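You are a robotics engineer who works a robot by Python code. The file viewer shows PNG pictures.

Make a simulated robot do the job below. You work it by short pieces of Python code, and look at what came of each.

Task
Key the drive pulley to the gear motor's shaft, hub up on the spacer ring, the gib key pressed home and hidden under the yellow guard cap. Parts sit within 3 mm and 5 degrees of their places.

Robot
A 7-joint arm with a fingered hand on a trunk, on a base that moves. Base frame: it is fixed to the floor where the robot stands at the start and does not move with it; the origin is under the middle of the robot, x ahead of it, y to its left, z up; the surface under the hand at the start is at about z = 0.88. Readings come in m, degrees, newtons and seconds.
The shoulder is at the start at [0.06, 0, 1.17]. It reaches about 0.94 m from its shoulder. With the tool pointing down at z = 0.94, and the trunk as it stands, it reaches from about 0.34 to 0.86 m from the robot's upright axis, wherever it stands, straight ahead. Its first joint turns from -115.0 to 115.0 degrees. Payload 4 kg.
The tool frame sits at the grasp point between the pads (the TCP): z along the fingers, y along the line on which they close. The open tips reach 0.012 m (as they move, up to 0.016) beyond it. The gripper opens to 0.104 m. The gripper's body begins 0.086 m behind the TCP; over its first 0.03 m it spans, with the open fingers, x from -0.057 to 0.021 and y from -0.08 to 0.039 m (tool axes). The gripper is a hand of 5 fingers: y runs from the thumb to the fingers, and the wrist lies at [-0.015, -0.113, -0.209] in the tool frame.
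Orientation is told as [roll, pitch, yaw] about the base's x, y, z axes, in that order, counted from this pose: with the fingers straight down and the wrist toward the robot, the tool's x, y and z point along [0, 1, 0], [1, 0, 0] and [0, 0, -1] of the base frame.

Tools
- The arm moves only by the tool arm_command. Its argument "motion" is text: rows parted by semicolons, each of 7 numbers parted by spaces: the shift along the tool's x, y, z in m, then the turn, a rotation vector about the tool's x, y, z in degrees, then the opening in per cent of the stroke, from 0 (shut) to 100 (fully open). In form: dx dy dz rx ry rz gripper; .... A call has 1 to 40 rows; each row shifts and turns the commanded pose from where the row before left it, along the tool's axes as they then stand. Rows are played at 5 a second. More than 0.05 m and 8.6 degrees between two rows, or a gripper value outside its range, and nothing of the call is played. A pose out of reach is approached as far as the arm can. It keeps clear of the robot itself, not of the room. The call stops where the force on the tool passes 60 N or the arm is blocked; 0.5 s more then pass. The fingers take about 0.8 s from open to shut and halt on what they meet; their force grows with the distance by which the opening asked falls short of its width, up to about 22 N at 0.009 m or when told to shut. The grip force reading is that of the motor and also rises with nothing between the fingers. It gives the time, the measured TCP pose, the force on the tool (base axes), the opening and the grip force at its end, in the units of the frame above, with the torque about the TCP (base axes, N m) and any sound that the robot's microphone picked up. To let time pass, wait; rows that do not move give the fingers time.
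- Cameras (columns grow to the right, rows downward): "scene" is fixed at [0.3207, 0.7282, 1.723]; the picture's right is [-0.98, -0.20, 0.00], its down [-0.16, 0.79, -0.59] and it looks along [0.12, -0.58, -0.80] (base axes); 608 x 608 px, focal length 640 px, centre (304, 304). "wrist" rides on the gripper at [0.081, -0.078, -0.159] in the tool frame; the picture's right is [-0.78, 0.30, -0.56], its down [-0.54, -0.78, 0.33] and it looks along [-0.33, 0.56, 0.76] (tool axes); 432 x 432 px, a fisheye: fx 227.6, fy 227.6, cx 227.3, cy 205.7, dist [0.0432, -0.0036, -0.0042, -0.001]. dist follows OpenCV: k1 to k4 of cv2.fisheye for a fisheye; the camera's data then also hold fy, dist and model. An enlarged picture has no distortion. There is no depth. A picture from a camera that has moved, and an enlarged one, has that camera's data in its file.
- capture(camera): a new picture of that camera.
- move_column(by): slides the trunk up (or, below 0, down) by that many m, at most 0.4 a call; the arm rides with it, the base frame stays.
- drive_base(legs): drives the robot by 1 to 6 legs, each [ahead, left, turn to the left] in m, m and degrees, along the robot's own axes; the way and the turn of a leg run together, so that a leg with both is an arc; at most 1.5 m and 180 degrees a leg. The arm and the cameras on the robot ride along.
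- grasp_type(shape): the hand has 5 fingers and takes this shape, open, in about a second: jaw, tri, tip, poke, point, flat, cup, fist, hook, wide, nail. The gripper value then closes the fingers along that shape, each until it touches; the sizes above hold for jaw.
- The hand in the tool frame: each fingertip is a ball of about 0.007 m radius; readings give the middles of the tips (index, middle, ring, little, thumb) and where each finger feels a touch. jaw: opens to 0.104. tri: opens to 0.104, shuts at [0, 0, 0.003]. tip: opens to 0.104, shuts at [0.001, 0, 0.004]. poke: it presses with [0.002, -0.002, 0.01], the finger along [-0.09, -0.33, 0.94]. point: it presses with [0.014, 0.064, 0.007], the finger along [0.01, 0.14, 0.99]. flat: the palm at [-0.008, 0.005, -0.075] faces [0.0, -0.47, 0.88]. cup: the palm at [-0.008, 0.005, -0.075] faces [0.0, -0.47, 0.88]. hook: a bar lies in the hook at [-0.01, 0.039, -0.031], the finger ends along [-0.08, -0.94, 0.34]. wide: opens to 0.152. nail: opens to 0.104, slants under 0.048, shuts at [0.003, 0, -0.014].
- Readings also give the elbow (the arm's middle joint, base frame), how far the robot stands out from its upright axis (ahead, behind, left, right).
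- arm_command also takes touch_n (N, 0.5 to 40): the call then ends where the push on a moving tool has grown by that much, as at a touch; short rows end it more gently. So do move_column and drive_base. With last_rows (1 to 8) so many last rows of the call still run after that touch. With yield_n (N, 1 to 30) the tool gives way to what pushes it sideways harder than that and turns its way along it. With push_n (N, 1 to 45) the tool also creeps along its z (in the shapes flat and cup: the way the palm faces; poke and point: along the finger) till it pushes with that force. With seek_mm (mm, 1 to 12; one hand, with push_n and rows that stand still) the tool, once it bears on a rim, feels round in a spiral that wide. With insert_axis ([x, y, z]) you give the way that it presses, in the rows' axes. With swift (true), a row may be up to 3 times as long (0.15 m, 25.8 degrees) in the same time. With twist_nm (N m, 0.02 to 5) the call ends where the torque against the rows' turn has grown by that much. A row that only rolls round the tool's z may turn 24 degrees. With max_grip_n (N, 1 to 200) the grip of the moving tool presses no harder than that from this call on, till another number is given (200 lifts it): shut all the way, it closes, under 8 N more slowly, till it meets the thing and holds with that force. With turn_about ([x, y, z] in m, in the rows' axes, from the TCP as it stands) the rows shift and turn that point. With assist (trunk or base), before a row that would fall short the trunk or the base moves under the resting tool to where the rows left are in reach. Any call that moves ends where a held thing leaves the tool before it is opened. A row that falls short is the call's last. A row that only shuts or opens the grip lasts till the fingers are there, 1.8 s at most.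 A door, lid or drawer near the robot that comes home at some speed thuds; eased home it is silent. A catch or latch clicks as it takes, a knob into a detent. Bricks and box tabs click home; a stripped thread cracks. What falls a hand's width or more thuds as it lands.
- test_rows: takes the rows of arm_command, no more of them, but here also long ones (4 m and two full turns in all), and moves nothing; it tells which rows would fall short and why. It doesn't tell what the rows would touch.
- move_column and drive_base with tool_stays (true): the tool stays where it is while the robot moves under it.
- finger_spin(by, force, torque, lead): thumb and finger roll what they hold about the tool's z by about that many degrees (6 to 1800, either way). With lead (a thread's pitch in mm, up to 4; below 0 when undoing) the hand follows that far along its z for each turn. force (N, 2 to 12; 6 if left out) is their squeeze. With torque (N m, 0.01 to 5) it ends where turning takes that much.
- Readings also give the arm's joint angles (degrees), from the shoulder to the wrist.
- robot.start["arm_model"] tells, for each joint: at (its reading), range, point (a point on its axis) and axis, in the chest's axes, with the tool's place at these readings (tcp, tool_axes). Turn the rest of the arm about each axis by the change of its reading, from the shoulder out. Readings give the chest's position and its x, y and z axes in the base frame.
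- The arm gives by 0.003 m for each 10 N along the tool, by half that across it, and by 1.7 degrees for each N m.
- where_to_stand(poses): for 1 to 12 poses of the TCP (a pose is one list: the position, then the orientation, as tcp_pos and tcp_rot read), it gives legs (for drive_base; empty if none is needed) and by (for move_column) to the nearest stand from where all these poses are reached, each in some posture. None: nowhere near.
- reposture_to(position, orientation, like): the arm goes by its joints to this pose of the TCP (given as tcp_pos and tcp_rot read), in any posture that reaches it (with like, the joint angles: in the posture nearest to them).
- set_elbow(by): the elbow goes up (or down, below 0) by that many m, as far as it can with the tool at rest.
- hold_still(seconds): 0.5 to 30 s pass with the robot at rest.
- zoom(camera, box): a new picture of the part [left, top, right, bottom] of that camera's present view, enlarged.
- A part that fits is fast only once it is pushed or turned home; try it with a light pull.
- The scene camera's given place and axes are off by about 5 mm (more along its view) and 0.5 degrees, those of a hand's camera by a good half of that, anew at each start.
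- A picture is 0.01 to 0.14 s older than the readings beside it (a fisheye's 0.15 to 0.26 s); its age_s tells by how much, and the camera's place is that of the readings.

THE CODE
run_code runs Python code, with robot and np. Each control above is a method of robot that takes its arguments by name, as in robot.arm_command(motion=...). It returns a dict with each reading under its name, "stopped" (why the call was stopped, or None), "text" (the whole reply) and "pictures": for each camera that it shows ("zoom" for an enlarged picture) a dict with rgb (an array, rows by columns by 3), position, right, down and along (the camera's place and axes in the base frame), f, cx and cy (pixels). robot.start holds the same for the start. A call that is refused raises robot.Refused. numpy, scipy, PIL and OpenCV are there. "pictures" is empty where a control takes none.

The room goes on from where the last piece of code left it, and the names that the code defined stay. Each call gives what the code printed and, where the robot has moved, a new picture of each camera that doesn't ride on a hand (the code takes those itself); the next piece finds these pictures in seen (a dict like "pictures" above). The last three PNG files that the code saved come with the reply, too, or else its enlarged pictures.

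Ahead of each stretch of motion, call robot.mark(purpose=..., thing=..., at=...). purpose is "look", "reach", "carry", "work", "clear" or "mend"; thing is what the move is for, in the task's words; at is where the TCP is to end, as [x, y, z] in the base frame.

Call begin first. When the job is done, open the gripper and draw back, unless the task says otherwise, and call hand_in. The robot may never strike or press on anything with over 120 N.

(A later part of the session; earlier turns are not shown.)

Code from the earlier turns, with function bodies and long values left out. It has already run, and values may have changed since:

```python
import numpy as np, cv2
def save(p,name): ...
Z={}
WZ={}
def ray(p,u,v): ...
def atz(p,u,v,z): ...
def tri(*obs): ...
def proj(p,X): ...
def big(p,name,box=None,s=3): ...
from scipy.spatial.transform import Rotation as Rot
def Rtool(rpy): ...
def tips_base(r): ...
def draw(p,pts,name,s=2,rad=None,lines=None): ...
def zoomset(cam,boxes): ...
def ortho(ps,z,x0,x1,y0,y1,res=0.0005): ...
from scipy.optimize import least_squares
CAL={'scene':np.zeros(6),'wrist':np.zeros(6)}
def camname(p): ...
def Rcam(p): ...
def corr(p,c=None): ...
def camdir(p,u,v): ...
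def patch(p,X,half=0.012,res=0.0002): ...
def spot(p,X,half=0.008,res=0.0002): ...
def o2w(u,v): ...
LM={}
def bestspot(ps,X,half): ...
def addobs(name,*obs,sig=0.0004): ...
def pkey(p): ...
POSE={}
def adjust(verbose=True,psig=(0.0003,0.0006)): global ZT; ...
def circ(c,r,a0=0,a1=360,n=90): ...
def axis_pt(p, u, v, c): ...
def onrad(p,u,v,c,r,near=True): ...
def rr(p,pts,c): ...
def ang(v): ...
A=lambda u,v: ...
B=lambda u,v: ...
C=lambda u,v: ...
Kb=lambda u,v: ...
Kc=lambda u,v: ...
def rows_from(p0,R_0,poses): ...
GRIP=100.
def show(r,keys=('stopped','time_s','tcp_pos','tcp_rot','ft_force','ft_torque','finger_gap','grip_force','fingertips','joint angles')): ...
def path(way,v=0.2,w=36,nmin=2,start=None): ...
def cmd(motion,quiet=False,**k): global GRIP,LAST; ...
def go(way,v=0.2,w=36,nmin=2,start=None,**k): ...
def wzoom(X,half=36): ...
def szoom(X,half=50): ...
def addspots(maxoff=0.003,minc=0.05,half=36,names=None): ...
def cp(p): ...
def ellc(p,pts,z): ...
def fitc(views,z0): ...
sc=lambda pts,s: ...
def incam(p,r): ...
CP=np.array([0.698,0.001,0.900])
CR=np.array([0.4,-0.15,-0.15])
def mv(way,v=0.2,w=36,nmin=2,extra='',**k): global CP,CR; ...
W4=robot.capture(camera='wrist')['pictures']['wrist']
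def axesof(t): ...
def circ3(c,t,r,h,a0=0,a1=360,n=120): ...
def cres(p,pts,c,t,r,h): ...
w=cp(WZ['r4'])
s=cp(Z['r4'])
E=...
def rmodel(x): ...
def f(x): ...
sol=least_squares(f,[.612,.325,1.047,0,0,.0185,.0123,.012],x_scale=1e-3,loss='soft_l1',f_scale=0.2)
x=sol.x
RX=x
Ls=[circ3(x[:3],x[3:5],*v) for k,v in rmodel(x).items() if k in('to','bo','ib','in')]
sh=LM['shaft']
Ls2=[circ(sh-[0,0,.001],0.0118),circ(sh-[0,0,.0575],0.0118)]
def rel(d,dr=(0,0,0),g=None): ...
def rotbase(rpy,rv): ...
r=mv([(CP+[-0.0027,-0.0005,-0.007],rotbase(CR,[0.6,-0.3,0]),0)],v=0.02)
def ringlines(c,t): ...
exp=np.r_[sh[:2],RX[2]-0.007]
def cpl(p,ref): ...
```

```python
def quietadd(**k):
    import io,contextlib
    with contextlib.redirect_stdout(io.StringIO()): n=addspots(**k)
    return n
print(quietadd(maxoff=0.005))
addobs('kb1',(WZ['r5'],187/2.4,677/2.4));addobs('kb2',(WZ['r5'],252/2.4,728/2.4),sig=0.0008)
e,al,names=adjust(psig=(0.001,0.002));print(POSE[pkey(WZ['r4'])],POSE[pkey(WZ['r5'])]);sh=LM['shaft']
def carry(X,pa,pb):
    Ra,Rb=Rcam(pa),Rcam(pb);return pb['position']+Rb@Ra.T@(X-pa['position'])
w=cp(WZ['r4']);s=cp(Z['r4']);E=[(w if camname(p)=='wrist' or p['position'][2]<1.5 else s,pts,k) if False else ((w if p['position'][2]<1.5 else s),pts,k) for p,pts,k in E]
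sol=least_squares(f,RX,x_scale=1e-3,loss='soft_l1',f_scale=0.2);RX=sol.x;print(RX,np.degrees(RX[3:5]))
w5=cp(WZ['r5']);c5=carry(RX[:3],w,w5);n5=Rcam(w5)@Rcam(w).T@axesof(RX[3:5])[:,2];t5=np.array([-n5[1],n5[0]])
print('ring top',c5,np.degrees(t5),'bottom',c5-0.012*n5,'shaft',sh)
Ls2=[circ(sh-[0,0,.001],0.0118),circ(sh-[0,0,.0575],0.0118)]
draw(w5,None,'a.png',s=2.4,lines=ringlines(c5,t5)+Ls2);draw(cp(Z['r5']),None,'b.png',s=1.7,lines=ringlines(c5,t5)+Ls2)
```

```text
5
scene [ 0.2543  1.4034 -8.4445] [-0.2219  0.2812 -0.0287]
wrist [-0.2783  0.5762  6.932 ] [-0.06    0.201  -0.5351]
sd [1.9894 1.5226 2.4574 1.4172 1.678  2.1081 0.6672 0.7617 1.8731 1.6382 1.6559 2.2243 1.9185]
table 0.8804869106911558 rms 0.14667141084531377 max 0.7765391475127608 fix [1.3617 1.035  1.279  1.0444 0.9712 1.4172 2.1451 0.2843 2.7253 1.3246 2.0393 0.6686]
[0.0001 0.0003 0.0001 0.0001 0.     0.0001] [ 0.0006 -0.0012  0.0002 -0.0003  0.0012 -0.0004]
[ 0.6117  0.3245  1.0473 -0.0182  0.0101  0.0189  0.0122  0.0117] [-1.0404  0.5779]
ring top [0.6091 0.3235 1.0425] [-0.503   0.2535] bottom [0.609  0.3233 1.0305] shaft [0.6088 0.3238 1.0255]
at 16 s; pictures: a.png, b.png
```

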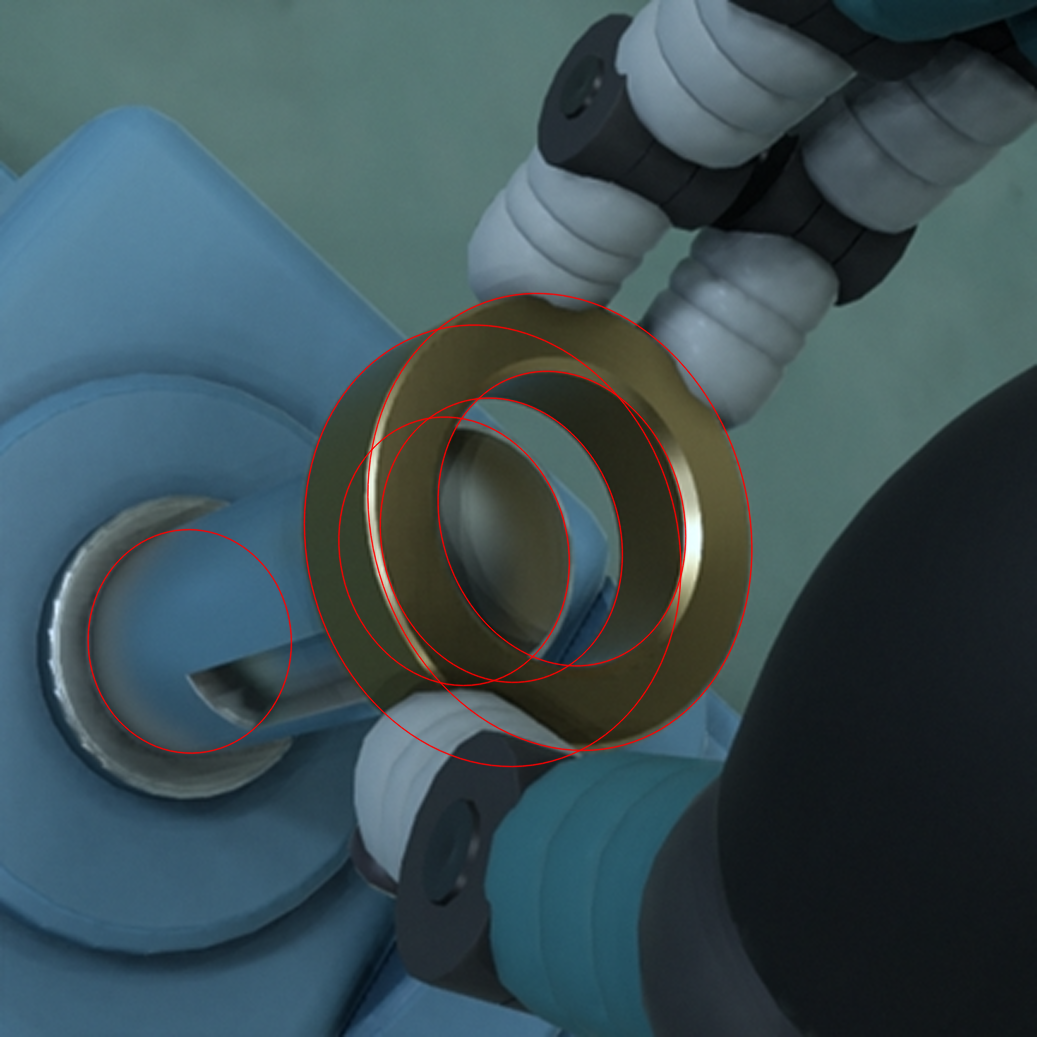

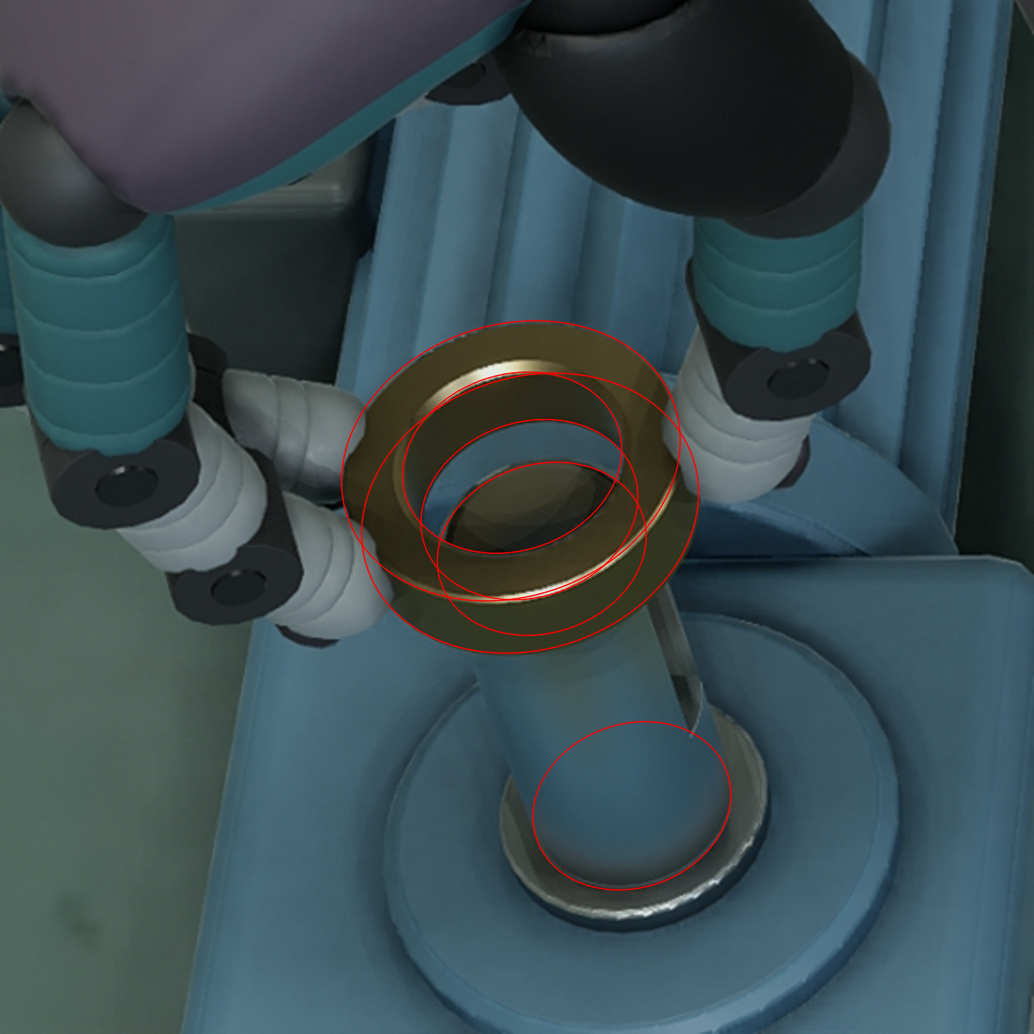

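```python
r=mv([rel([0,0.0004,-0.003]),rel([0,0.0004,-0.065])],v=0.022,touch_n=6)
WZ['r6']=wzoom([0.61,0.325,0.985],50);Z['r6']=szoom([0.61,0.325,0.99],45)
big(WZ['r6'],'a.png',s=2);big(Z['r6'],'b.png',s=1.5)
```

```text
time_s: 19.2
tcp_pos: [0.6122, 0.3269, 0.9795]
tcp_rot: [0.3, -0.6, 25.0]
ft_force: [-1.3, -2.1, 3.6]
ft_torque: [-0.01, 0.02, 0.04]
finger_gap: 0.0302
grip_force: 12.4
shape: tri
fingertips: [[0.0087, 0.0208, 0.0042], [-0.0096, 0.0198, 0.0034], [-0.0252, -0.0053, -0.0659], [-0.0376, -0.0057, -0.0708], [0.0001, -0.0258, 0.0029]]
touch: [[0.007, 0.0159, 0.0041], [-0.007, 0.0156, 0.0034], -, -, [0.0004, -0.0207, 0.0033]]
joint angles: [-29.1, 46.2, 1.2, 83.5, -15.6, 13.2, 18.8]
elbow: [0.2792, 0.1248, 1.4116]
joints allow a turn about the tool's z of: [120.0, -110.0]
trunk travel left (down, up): [-0.75, 0.24]
robot x, y, heading: [0.0001, -0.0024, -0.2]
stands out: [0.672, 0.276, 0.363, 0.276]
chest position: [0.0021, 0.0015, 1.1696]
chest axes: [[1.0, -0.0001, -0.0013], [0.0001, 1.0, -0.0014], [0.0013, 0.0014, 1.0]]
at 19 s; pictures: scene, a.png, b.png
```

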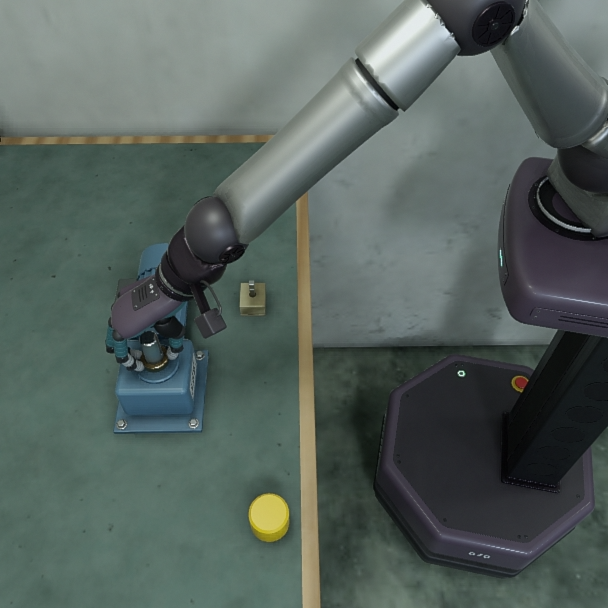

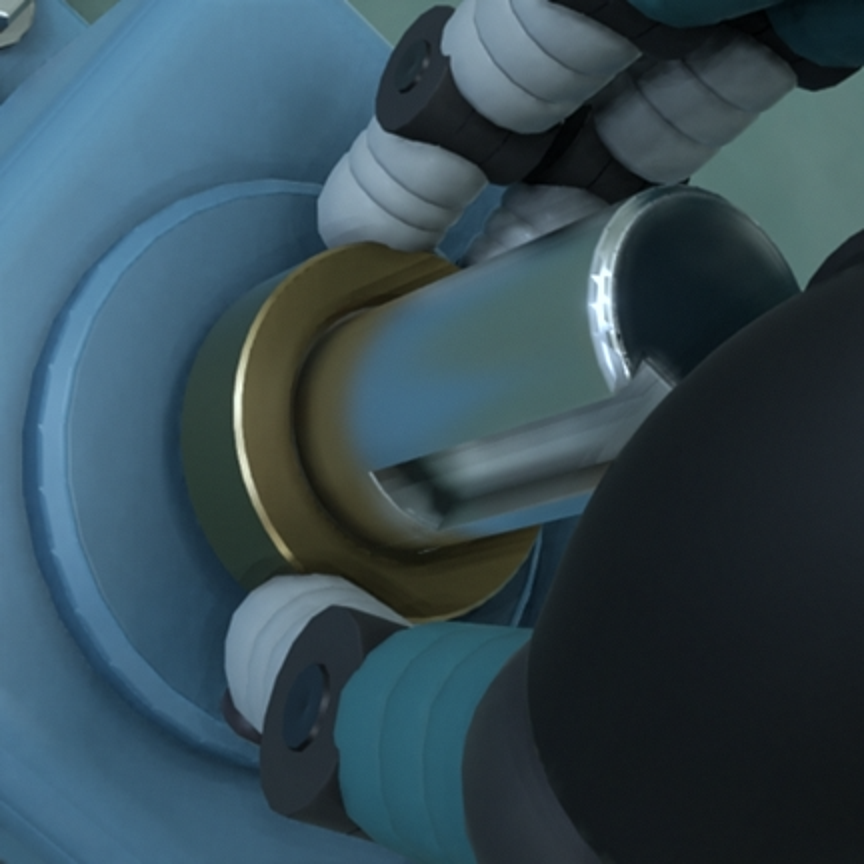

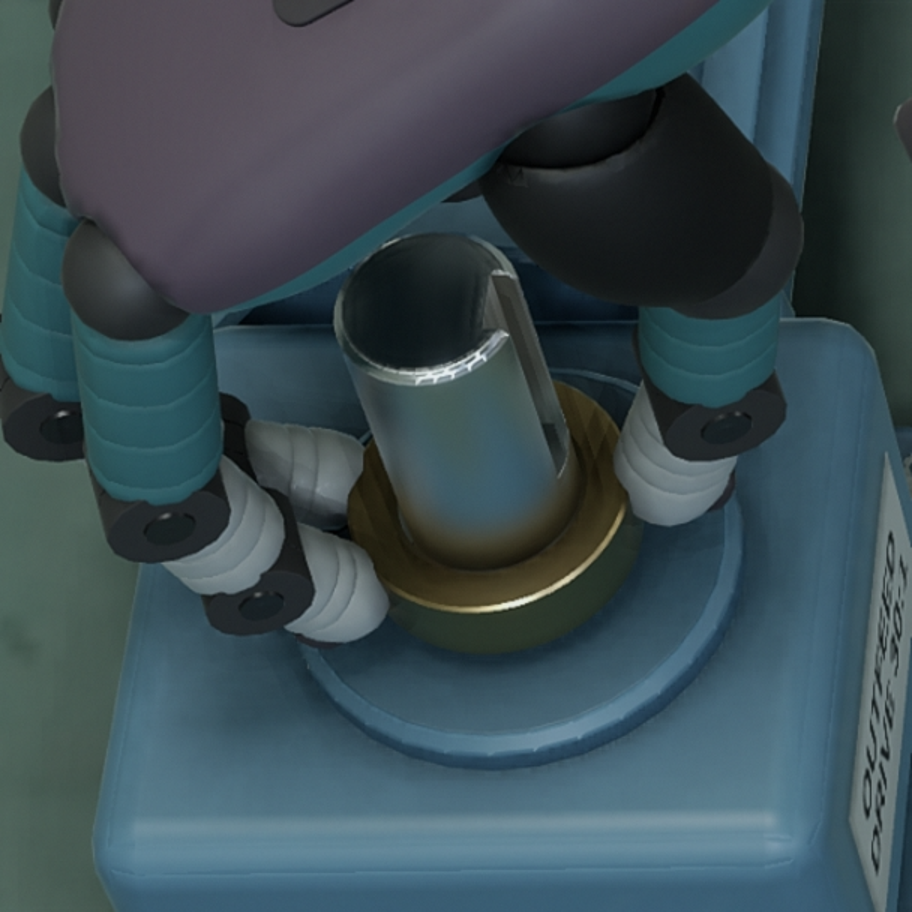

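```python
s=cp(Z['r6'])
print('ring top z',onrad(s,490/1.5,609/1.5,sh,0.0186),'bottom',onrad(s,490/1.5,654/1.5,sh,0.0189))
s4=cp(Z['r4']);print('collar top',onrad(s4,615/1.7,916/1.7,sh,0.0156),onrad(s4,605/1.7,886/1.7,sh,0.0118))
print(CP,CR)
# pulley place with present calibration
zs={k:cp(v) for k,v in Z.items()};ws={k:cp(v) for k,v in WZ.items()}
hub=fitc([(zs['pulley'],[C(155,340),C(530,72),C(865,290),C(500,565),C(250,160),C(760,500)]),(ws['pul1'],sc([(405,135),(281,360),(372,543),(503,300),(320,505),(470,190)],2))],0.927);print(hub)
print(LM['pn1'],LM['pn2'],ang(LM['pn1']-LM['pn2'])+90,ang((LM['pn1']+LM['pn2'])/2-hub[0]))
print('shaft keyway',ang(LM['kw1']-LM['kw2'])+90,ang((LM['kw1']+LM['kw2'])/2-sh),ang((LM['kb1']+LM['kb2'])/2-sh),LM['kb1'],LM['kb2'])
```

```text
ring top z [0.6027 0.3414 0.9802] bottom [0.6045 0.3422 0.9691]
collar top [0.6042 0.3387 0.9681] [0.6065 0.3354 0.9688]
[0.6088 0.3252 0.978 ] [ 0.417  -0.5255 24.9981]
(array([ 0.6003, -0.08  ,  0.9266]), np.float64(0.02083833433611519), np.float64(0.0010574277979110737))
[ 0.5982 -0.0643  0.9269] [ 0.5907 -0.0677  0.9267] 114.3 112.7
shaft keyway 193.9 -166.3 -167.3 [0.5967 0.3254 0.9901] [0.5988 0.3174 0.9895]
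at 19 s; pictures: none, as the robot has not moved
```

```python
CP=CP+[0.002,0,-0.001]
robot.mark(purpose='clear',thing='spacer ring',at=[0.611,0.325,1.05])
r=cmd('0 0 -0.001 0 0 0 50',quiet=True);CP[2]+=0.001;print(r['finger_gap'],r['ft_force'])
robot.mark(purpose='reach',thing='drive pulley',at=[0.6003,-0.08,0.924])
r=mv([([0.611,0.325,1.0],[0,0,25],54),([0.611,0.322,1.05],[0,0,24],58),([0.606,0.22,1.075],[0,0,5],62),([0.6,-0.02,1.02],[0,0,-38],62),([0.6003,-0.08,0.955],[0,0,-45],62),([0.6003,-0.08,0.934],[0,0,-45],62)],v=0.18)
WZ['p1']=wzoom([0.6,-0.08,0.925],55);Z['p1']=szoom([0.6,-0.08,0.925],45)
print(quietadd(maxoff=0.005));e,al,names=adjust(psig=(0.001,0.002))
big(WZ['p1'],'a.png',s=2.4);big(Z['p1'],'b.png',s=1.7)
```

```text
0.0518 [0.4, -0.1, -0.2]
time_s: 25.4
tcp_pos: [0.6019, -0.0786, 0.9324]
tcp_rot: [-0.2, 0.2, -44.9]
ft_force: [-0.5, -0.7, -0.4]
ft_torque: [0.01, 0.0, 0.01]
finger_gap: 0.0633
grip_force: 0.1
shape: tri
fingertips: [[0.0086, 0.0393, 0.0036], [-0.009, 0.0383, 0.0042], [-0.0251, -0.0071, -0.0551], [-0.0368, -0.0078, -0.0619], [0.0002, -0.0397, 0.0031]]
joint angles: [-24.8, 49.6, -35.0, 99.7, -10.6, 11.5, 61.1]
elbow: [0.3039, 0.1108, 1.3962]
joints allow a turn about the tool's z of: [150.0, -230.0]
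trunk travel left (down, up): [-0.75, 0.24]
robot x, y, heading: [0.0001, -0.0024, -0.2]
stands out: [0.656, 0.276, 0.276, 0.276]
chest position: [0.0029, 0.0005, 1.1696]
chest axes: [[1.0, 0.0, -0.0019], [0.0, 1.0, -0.0009], [0.0019, 0.0009, 1.0]]
3
scene [-0.2413  1.3075 -8.4984] [-0.2463  0.2872 -0.0193]
wrist [0.0515 0.6196 7.8375] [-0.0598  0.1932 -0.5098]
sd [1.9712 1.5137 2.3753 1.3947 1.6568 2.0645 0.634  0.6799 1.6238 1.612  1.6095 2.165  1.702 ]
table 0.8792950697070369 rms 0.14538018446822032 max 0.7906412107406349 fix [1.4498 0.9824 0.9994 1.0322 0.831  0.9275 2.4408 0.4821 2.9654 0.8423 2.4862 0.9399]
at 25 s; pictures: scene, a.png, b.png
```

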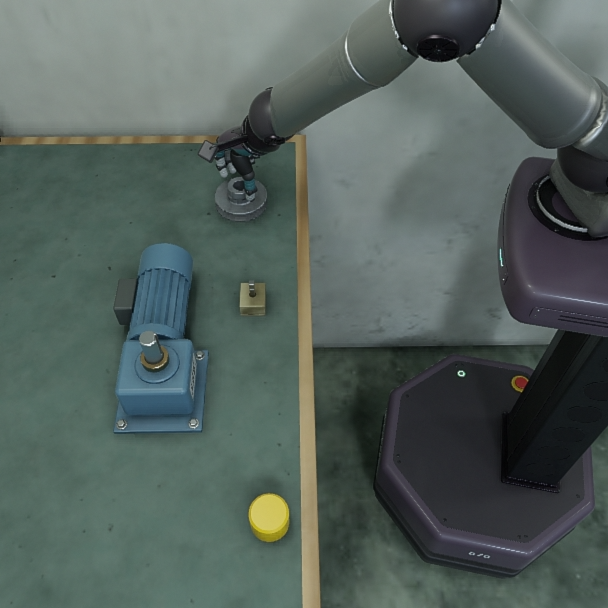

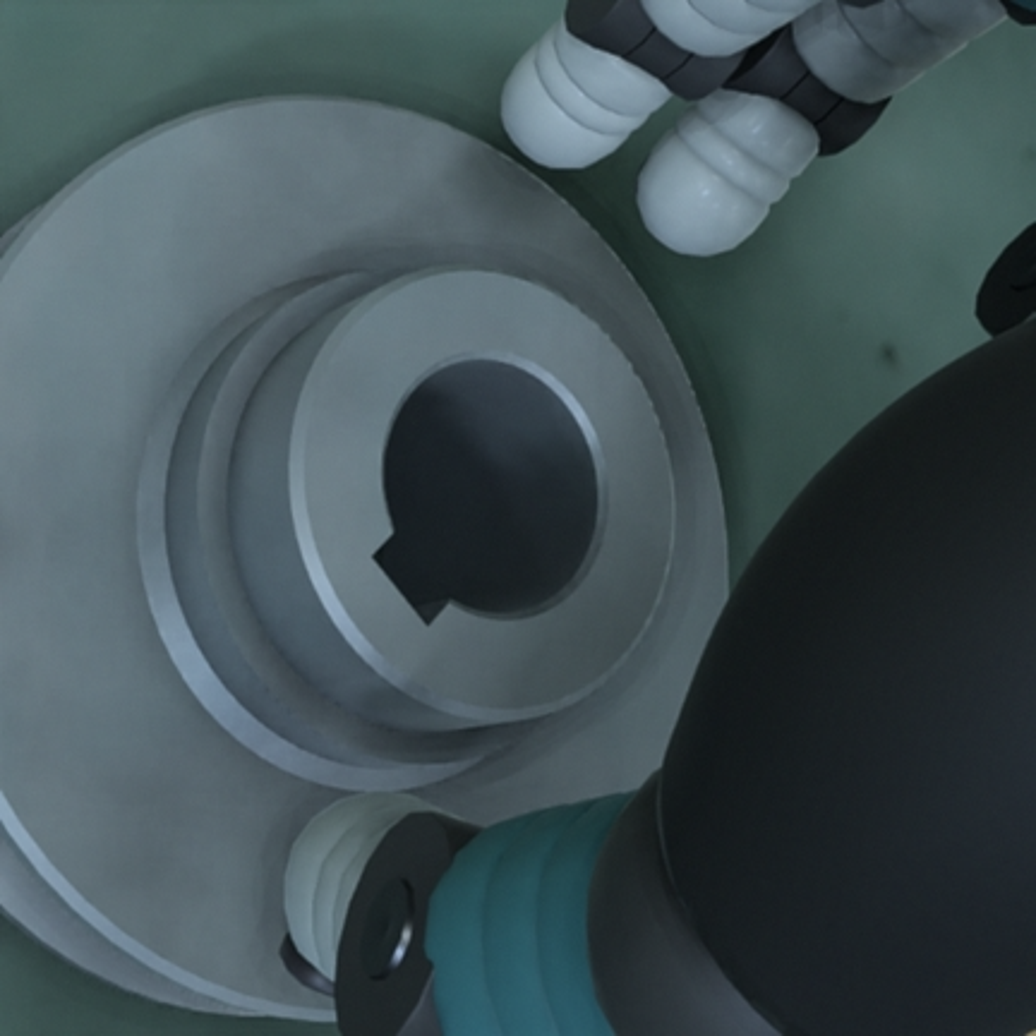

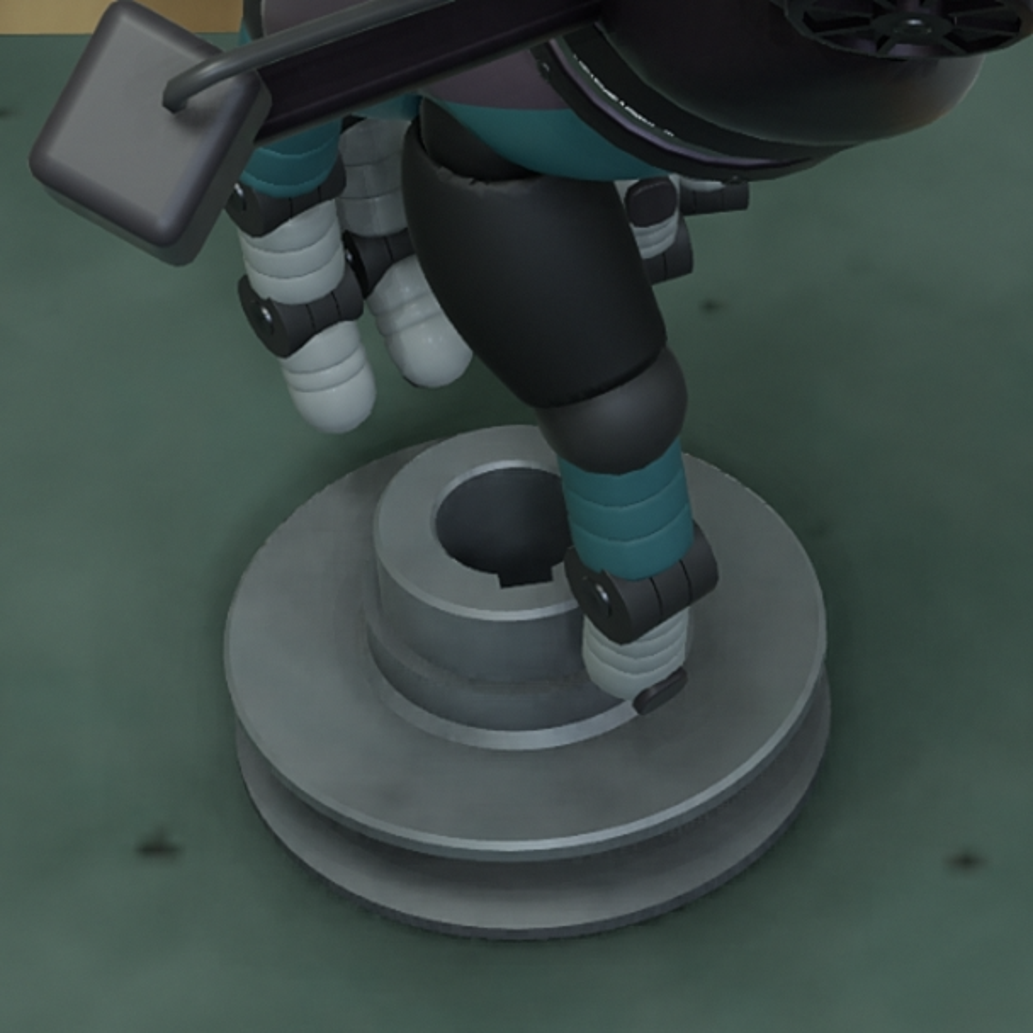

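```python
addobs('pn1',(WZ['p1'],372/2.4,556/2.4));addobs('pn2',(WZ['p1'],428/2.4,625/2.4))
e,al,names=adjust(psig=(0.001,0.002),verbose=False)
def refit_ring():
    global E
    w=cp(WZ['r4']);s=cp(Z['r4']);E=[((w if p['position'][2]<1.5 else s),pts,k) for p,pts,k in E]
    x=least_squares(f,RX,x_scale=1e-3,loss='soft_l1',f_scale=0.2).x
    return Rcam(w).T@(x[:3]-w['position'])
Gc=refit_ring()
w=cp(WZ['p1']);s=cp(Z['p1'])
G=w['position']+Rcam(w)@Gc
hub=fitc([(w,sc([(470,271),(304,470),(340,610),(500,709),(672,510),(620,355),(620,655),(350,330)],2.4)),(s,sc([(380,530),(510,610),(510,427),(420,585),(410,465)],1.7))],0.926)
bore=fitc([(w,sc([(480,353),(607,490),(510,618),(382,470),(570,385),(580,580)],2.4)),(s,sc([(432,520),(510,460),(470,567),(450,480)],1.7))],0.926)
print('G',G,'hub',hub,'bore',bore,'CP',CP)
print(LM['pn1'],LM['pn2'],ang(LM['pn1']-LM['pn2'])+90,ang((LM['pn1']+LM['pn2'])/2-hub[0]))
for a,b in [((565/2.4,110/2.4),(333/1.7,393/1.7)),((700/2.4,195/2.4),(432/1.7,347/1.7)),((365/2.4,872/2.4),(633/1.7,652/1.7))]: print(tri((w,*a),(s,*b)))
print('step',onrad(w,229/2.4,490/2.4,hub[0],0.022),onrad(w,200/2.4,490/2.4,hub[0],0.025),onrad(w,165/2.4,490/2.4,hub[0],0.025))
```

```text
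G [ 0.6004 -0.0789  0.9345] hub (array([ 0.6011, -0.0801,  0.9261]), np.float64(0.020685434721688663), np.float64(0.00039913890272757005)) bore (array([ 0.6013, -0.0806,  0.926 ]), np.float64(0.012766089479967936), np.float64(0.0004913391696277289)) CP [ 0.6003 -0.08    0.934 ]
[ 0.5989 -0.0649  0.9257] [ 0.5913 -0.0683  0.9255] 114.2 114.0
(array([ 0.6355, -0.1016,  0.9271]), [0.84, 0.84])
(array([ 0.6227, -0.1139,  0.9285]), [0.86, 0.86])
(array([ 0.5746, -0.0537,  0.9276]), [0.1, 0.1])
step [ 0.609  -0.0596  0.9133] [ 0.6098 -0.0567  0.9134] [ 0.6111 -0.0572  0.9051]
at 25 s; pictures: none, as the robot has not moved
```

```python
r=mv([rel([0.0008,-0.0014,-0.009],g=52)],v=0.03,nmin=3,quiet=True);print(r['tcp_pos'],r['ft_force'])
r=cmd('0 0 0 0 0 0 0; 0 0 0 0 0 0 0; 0 0 0 0 0 0 0; 0 0 0 0 0 0 0',max_grip_n=200)
WZ['p2']=wzoom([0.6,-0.08,0.925],55);Z['p2']=szoom([0.6,-0.08,0.925],45)
big(WZ['p2'],'a.png',s=2.4);big(Z['p2'],'b.png',s=1.7)
```

```text
[0.6033, -0.082, 0.9229] [-0.7, -0.5, -0.4]
time_s: 28.6
tcp_pos: [0.603, -0.0824, 0.9227]
tcp_rot: [-0.2, 0.0, -45.1]
ft_force: [-1.7, -1.2, -0.3]
mean force: [0.13, -0.2, 0.03]
ft_torque: [-0.03, 0.0, -0.05]
finger_gap: 0.0356
grip_force: 14.6
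shape: tri
fingertips: [[0.0085, 0.0232, 0.0035], [-0.0075, 0.0229, 0.004], [-0.0245, -0.0074, -0.0633], [-0.036, -0.0066, -0.0675], [-0.0003, -0.0302, 0.0031]]
touch: [[0.0075, 0.0192, 0.0043], [-0.0074, 0.019, 0.0042], -, -, [-0.0001, -0.0237, 0.0031]]
joint angles: [-24.4, 51.0, -34.9, 99.6, -10.3, 10.4, 61.3]
elbow: [0.3089, 0.1101, 1.3912]
joints allow a turn about the tool's z of: [150.0, -230.0]
trunk travel left (down, up): [-0.75, 0.24]
robot x, y, heading: [0.0001, -0.0024, -0.2]
stands out: [0.651, 0.276, 0.276, 0.276]
chest position: [0.0027, 0.0004, 1.1696]
chest axes: [[1.0, 0.0, -0.0017], [0.0, 1.0, -0.0008], [0.0017, 0.0008, 1.0]]
at 29 s; pictures: scene, a.png, b.png
```

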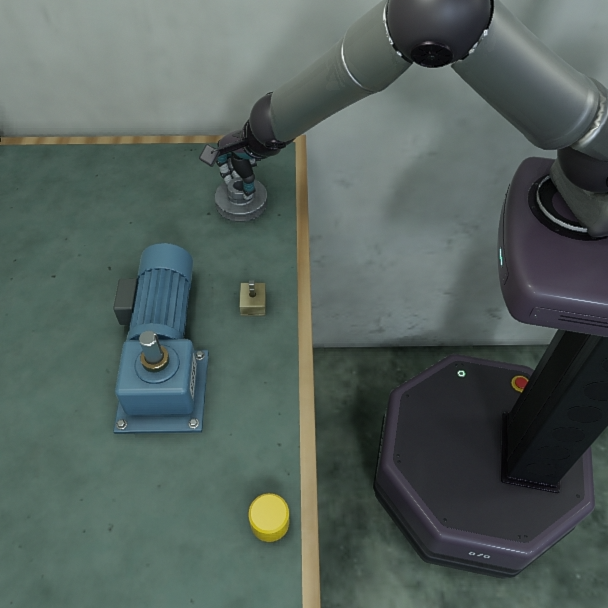

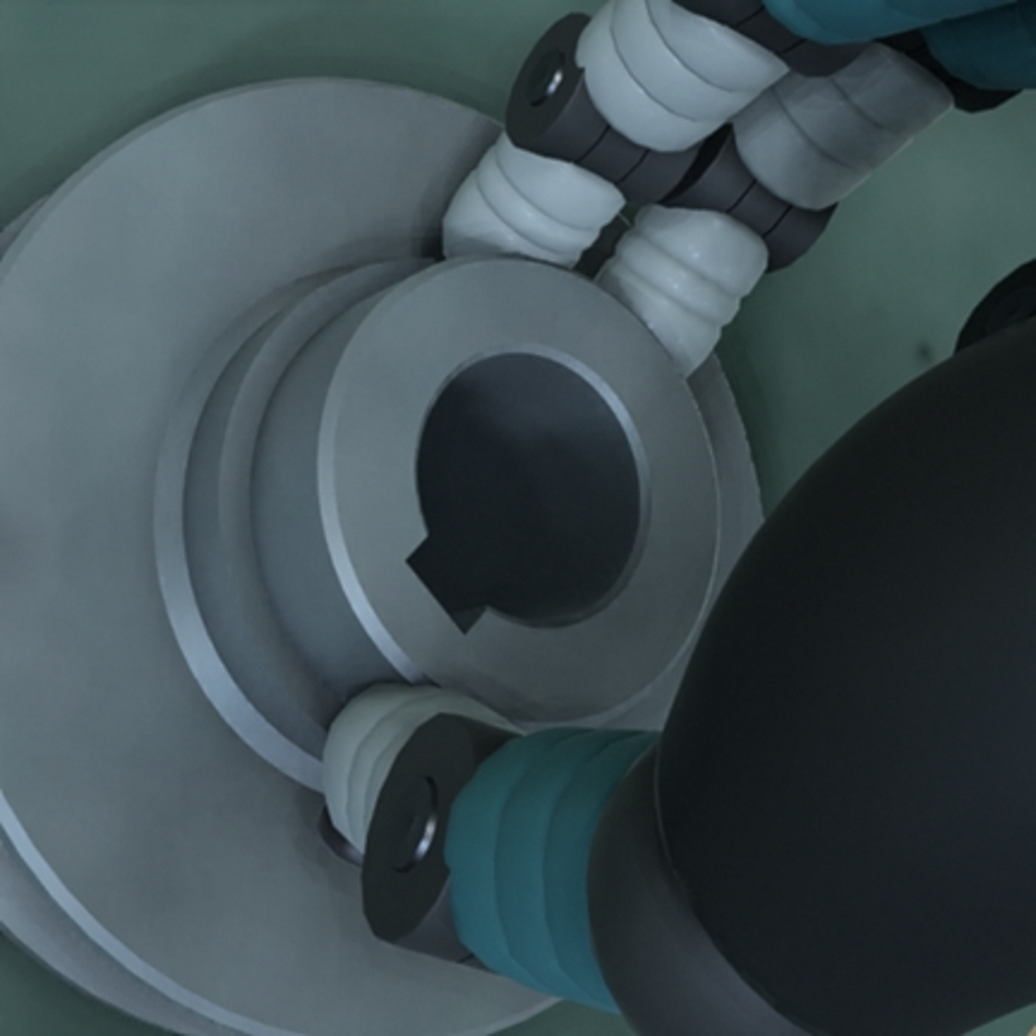

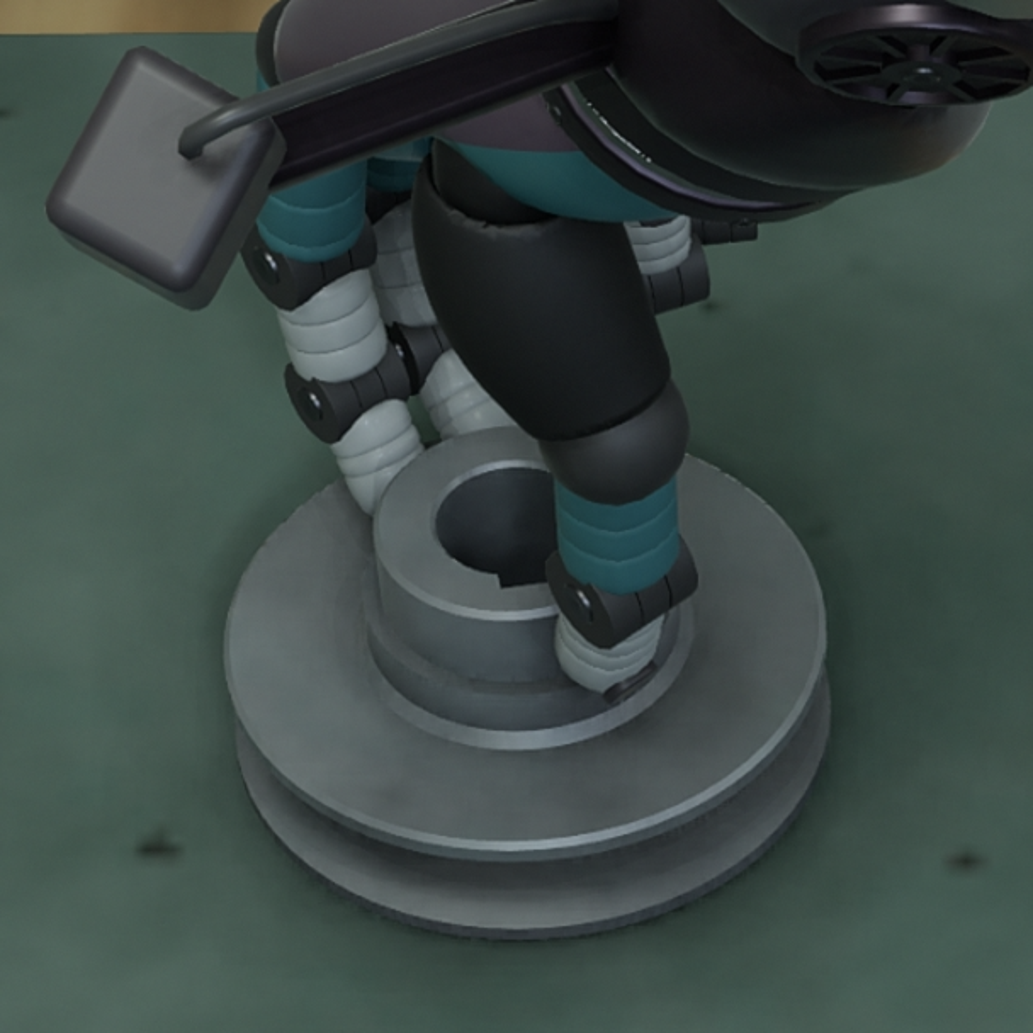

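```python
robot.mark(purpose='carry',thing='drive pulley',at=[0.611,0.325,1.023])
r=mv([rel([0,0,0.02])],v=0.03,extra='; 0 0 0 0 0 0 0; 0 0 0 0 0 0 0')
b=WZ['p2'];WZ['p3']=wzoom([0.601,-0.08,0.945],55);Z['p3']=szoom([0.6,-0.08,0.935],45)
big(WZ['p3'],'a.png',s=2.4);big(Z['p3'],'b.png',s=1.7);print(b['cx'],b['cy'],b['f'],WZ['p3']['cx'],WZ['p3']['cy'],WZ['p3']['f'])
```

```text
time_s: 30.3
tcp_pos: [0.6022, -0.0815, 0.9456]
tcp_rot: [-0.2, 0.0, -44.9]
ft_force: [0.0, -0.2, -10.2]
mean force: [-0.11, -0.09, -9.95]
ft_torque: [0.0, 0.01, 0.01]
finger_gap: 0.032
grip_force: 21.6
shape: tri
fingertips: [[0.0083, 0.0228, 0.0049], [-0.0104, 0.0233, 0.0038], [-0.0248, -0.0039, -0.0657], [-0.037, -0.0062, -0.0702], [-0.0003, -0.0302, 0.0031]]
touch: [[0.0076, 0.019, 0.0036], [-0.0078, 0.0176, 0.004], -, -, [-0.0004, -0.0248, 0.0032]]
joint angles: [-24.7, 47.8, -35.2, 100.1, -10.8, 12.5, 60.1]
elbow: [0.2978, 0.1084, 1.4038]
joints allow a turn about the tool's z of: [150.0, -230.0]
trunk travel left (down, up): [-0.75, 0.24]
robot x, y, heading: [0.0001, -0.0024, -0.2]
stands out: [0.649, 0.276, 0.276, 0.276]
chest position: [0.0024, 0.0014, 1.169]
chest axes: [[1.0, 0.0, -0.0025], [0.0, 1.0, -0.0008], [0.0025, 0.0008, 1.0]]
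237.3 40.0 828.0 241.4 43.6 829.7
at 30 s; pictures: scene, a.png, b.png
```

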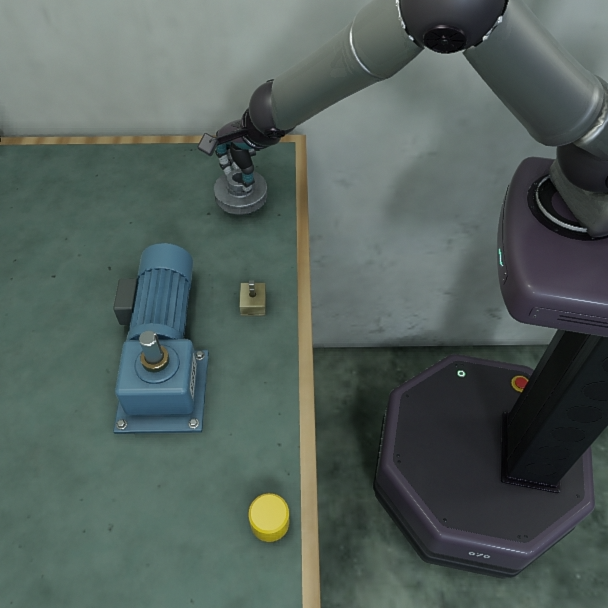

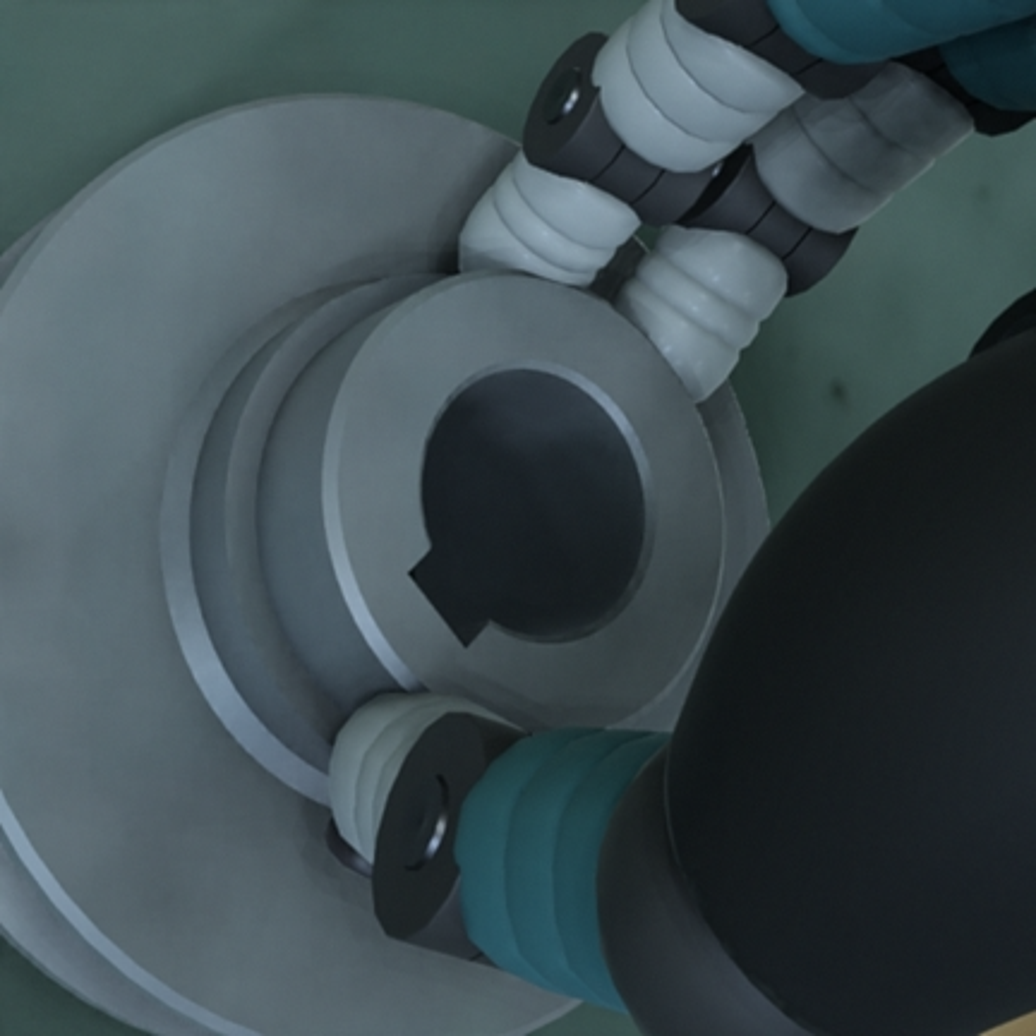

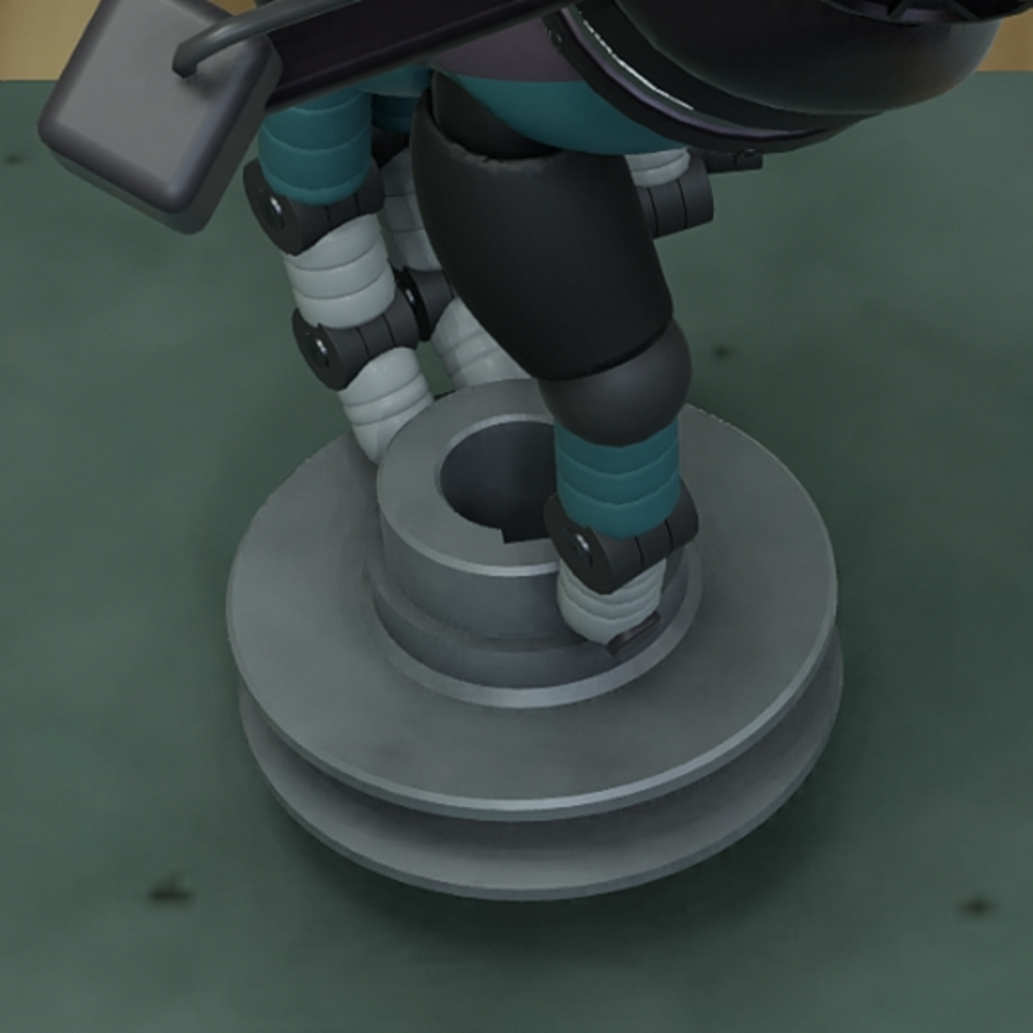

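```python
r=mv([([0.601,-0.075,0.99],[0,0,-42],0),([0.603,0.0,1.07],[0,0,-25],0),([0.608,0.2,1.105],[0,0,17],0),([0.6105,0.31,1.098],[0,0,33],0),([0.6105,0.325,1.083],[0,0,34.5],0)],v=0.14,w=28,extra='; 0 0 0 0 0 0 0; 0 0 0 0 0 0 0')
WZ['p4']=wzoom([0.609,0.324,1.075],60);Z['p4']=szoom([0.609,0.324,1.05],55)
print(quietadd(maxoff=0.005));e,al,names=adjust(psig=(0.001,0.002))
big(WZ['p4'],'a.png',s=2.4);big(Z['p4'],'b.png',s=1.7)
```

```text
time_s: 35.1
tcp_pos: [0.612, 0.3252, 1.0817]
tcp_rot: [0.1, 0.0, 34.4]
ft_force: [0.1, -0.6, -9.7]
mean force: [-0.39, 0.32, -10.15]
ft_torque: [0.02, -0.04, -0.01]
finger_gap: 0.031
grip_force: 21.3
shape: tri
fingertips: [[0.0083, 0.0228, 0.0049], [-0.009, 0.0226, 0.004], [-0.0248, -0.0039, -0.0657], [-0.037, -0.0062, -0.0702], [-0.0012, -0.0273, 0.0032]]
touch: [[0.0069, 0.019, 0.0028], [-0.008, 0.019, 0.0045], -, -, [-0.0017, -0.0234, 0.0031]]
joint angles: [-18.8, 38.0, 14.0, 79.0, -8.9, 27.0, -0.8]
elbow: [0.2637, 0.0697, 1.4439]
joints allow a turn about the tool's z of: [120.0, -90.0]
trunk travel left (down, up): [-0.75, 0.24]
robot x, y, heading: [0.0001, -0.0024, -0.2]
stands out: [0.672, 0.276, 0.368, 0.276]
chest position: [0.0022, 0.0022, 1.169]
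chest axes: [[1.0, 0.0, -0.0024], [0.0, 1.0, -0.0018], [0.0024, 0.0018, 1.0]]
7
scene [-0.6935  1.3832 -9.241 ] [-0.2508  0.3109  0.003 ]
wrist [-0.0655  0.4923  7.5159] [-0.0881  0.206  -0.4947]
sd [1.9116 1.4625 2.2122 1.3271 1.6186 2.0004 0.6235 0.6597 1.5409 1.5366 1.5404 2.0405 1.6646]
table 0.8794938532821438 rms 0.14109919242949928 max 0.7951822075863115 fix [1.3475 0.9542 1.0549 1.0262 0.8409 1.1012 2.3712 0.5454 2.9117 0.8358 2.3445 0.9785]
at 35 s; pictures: scene, a.png, b.png
```

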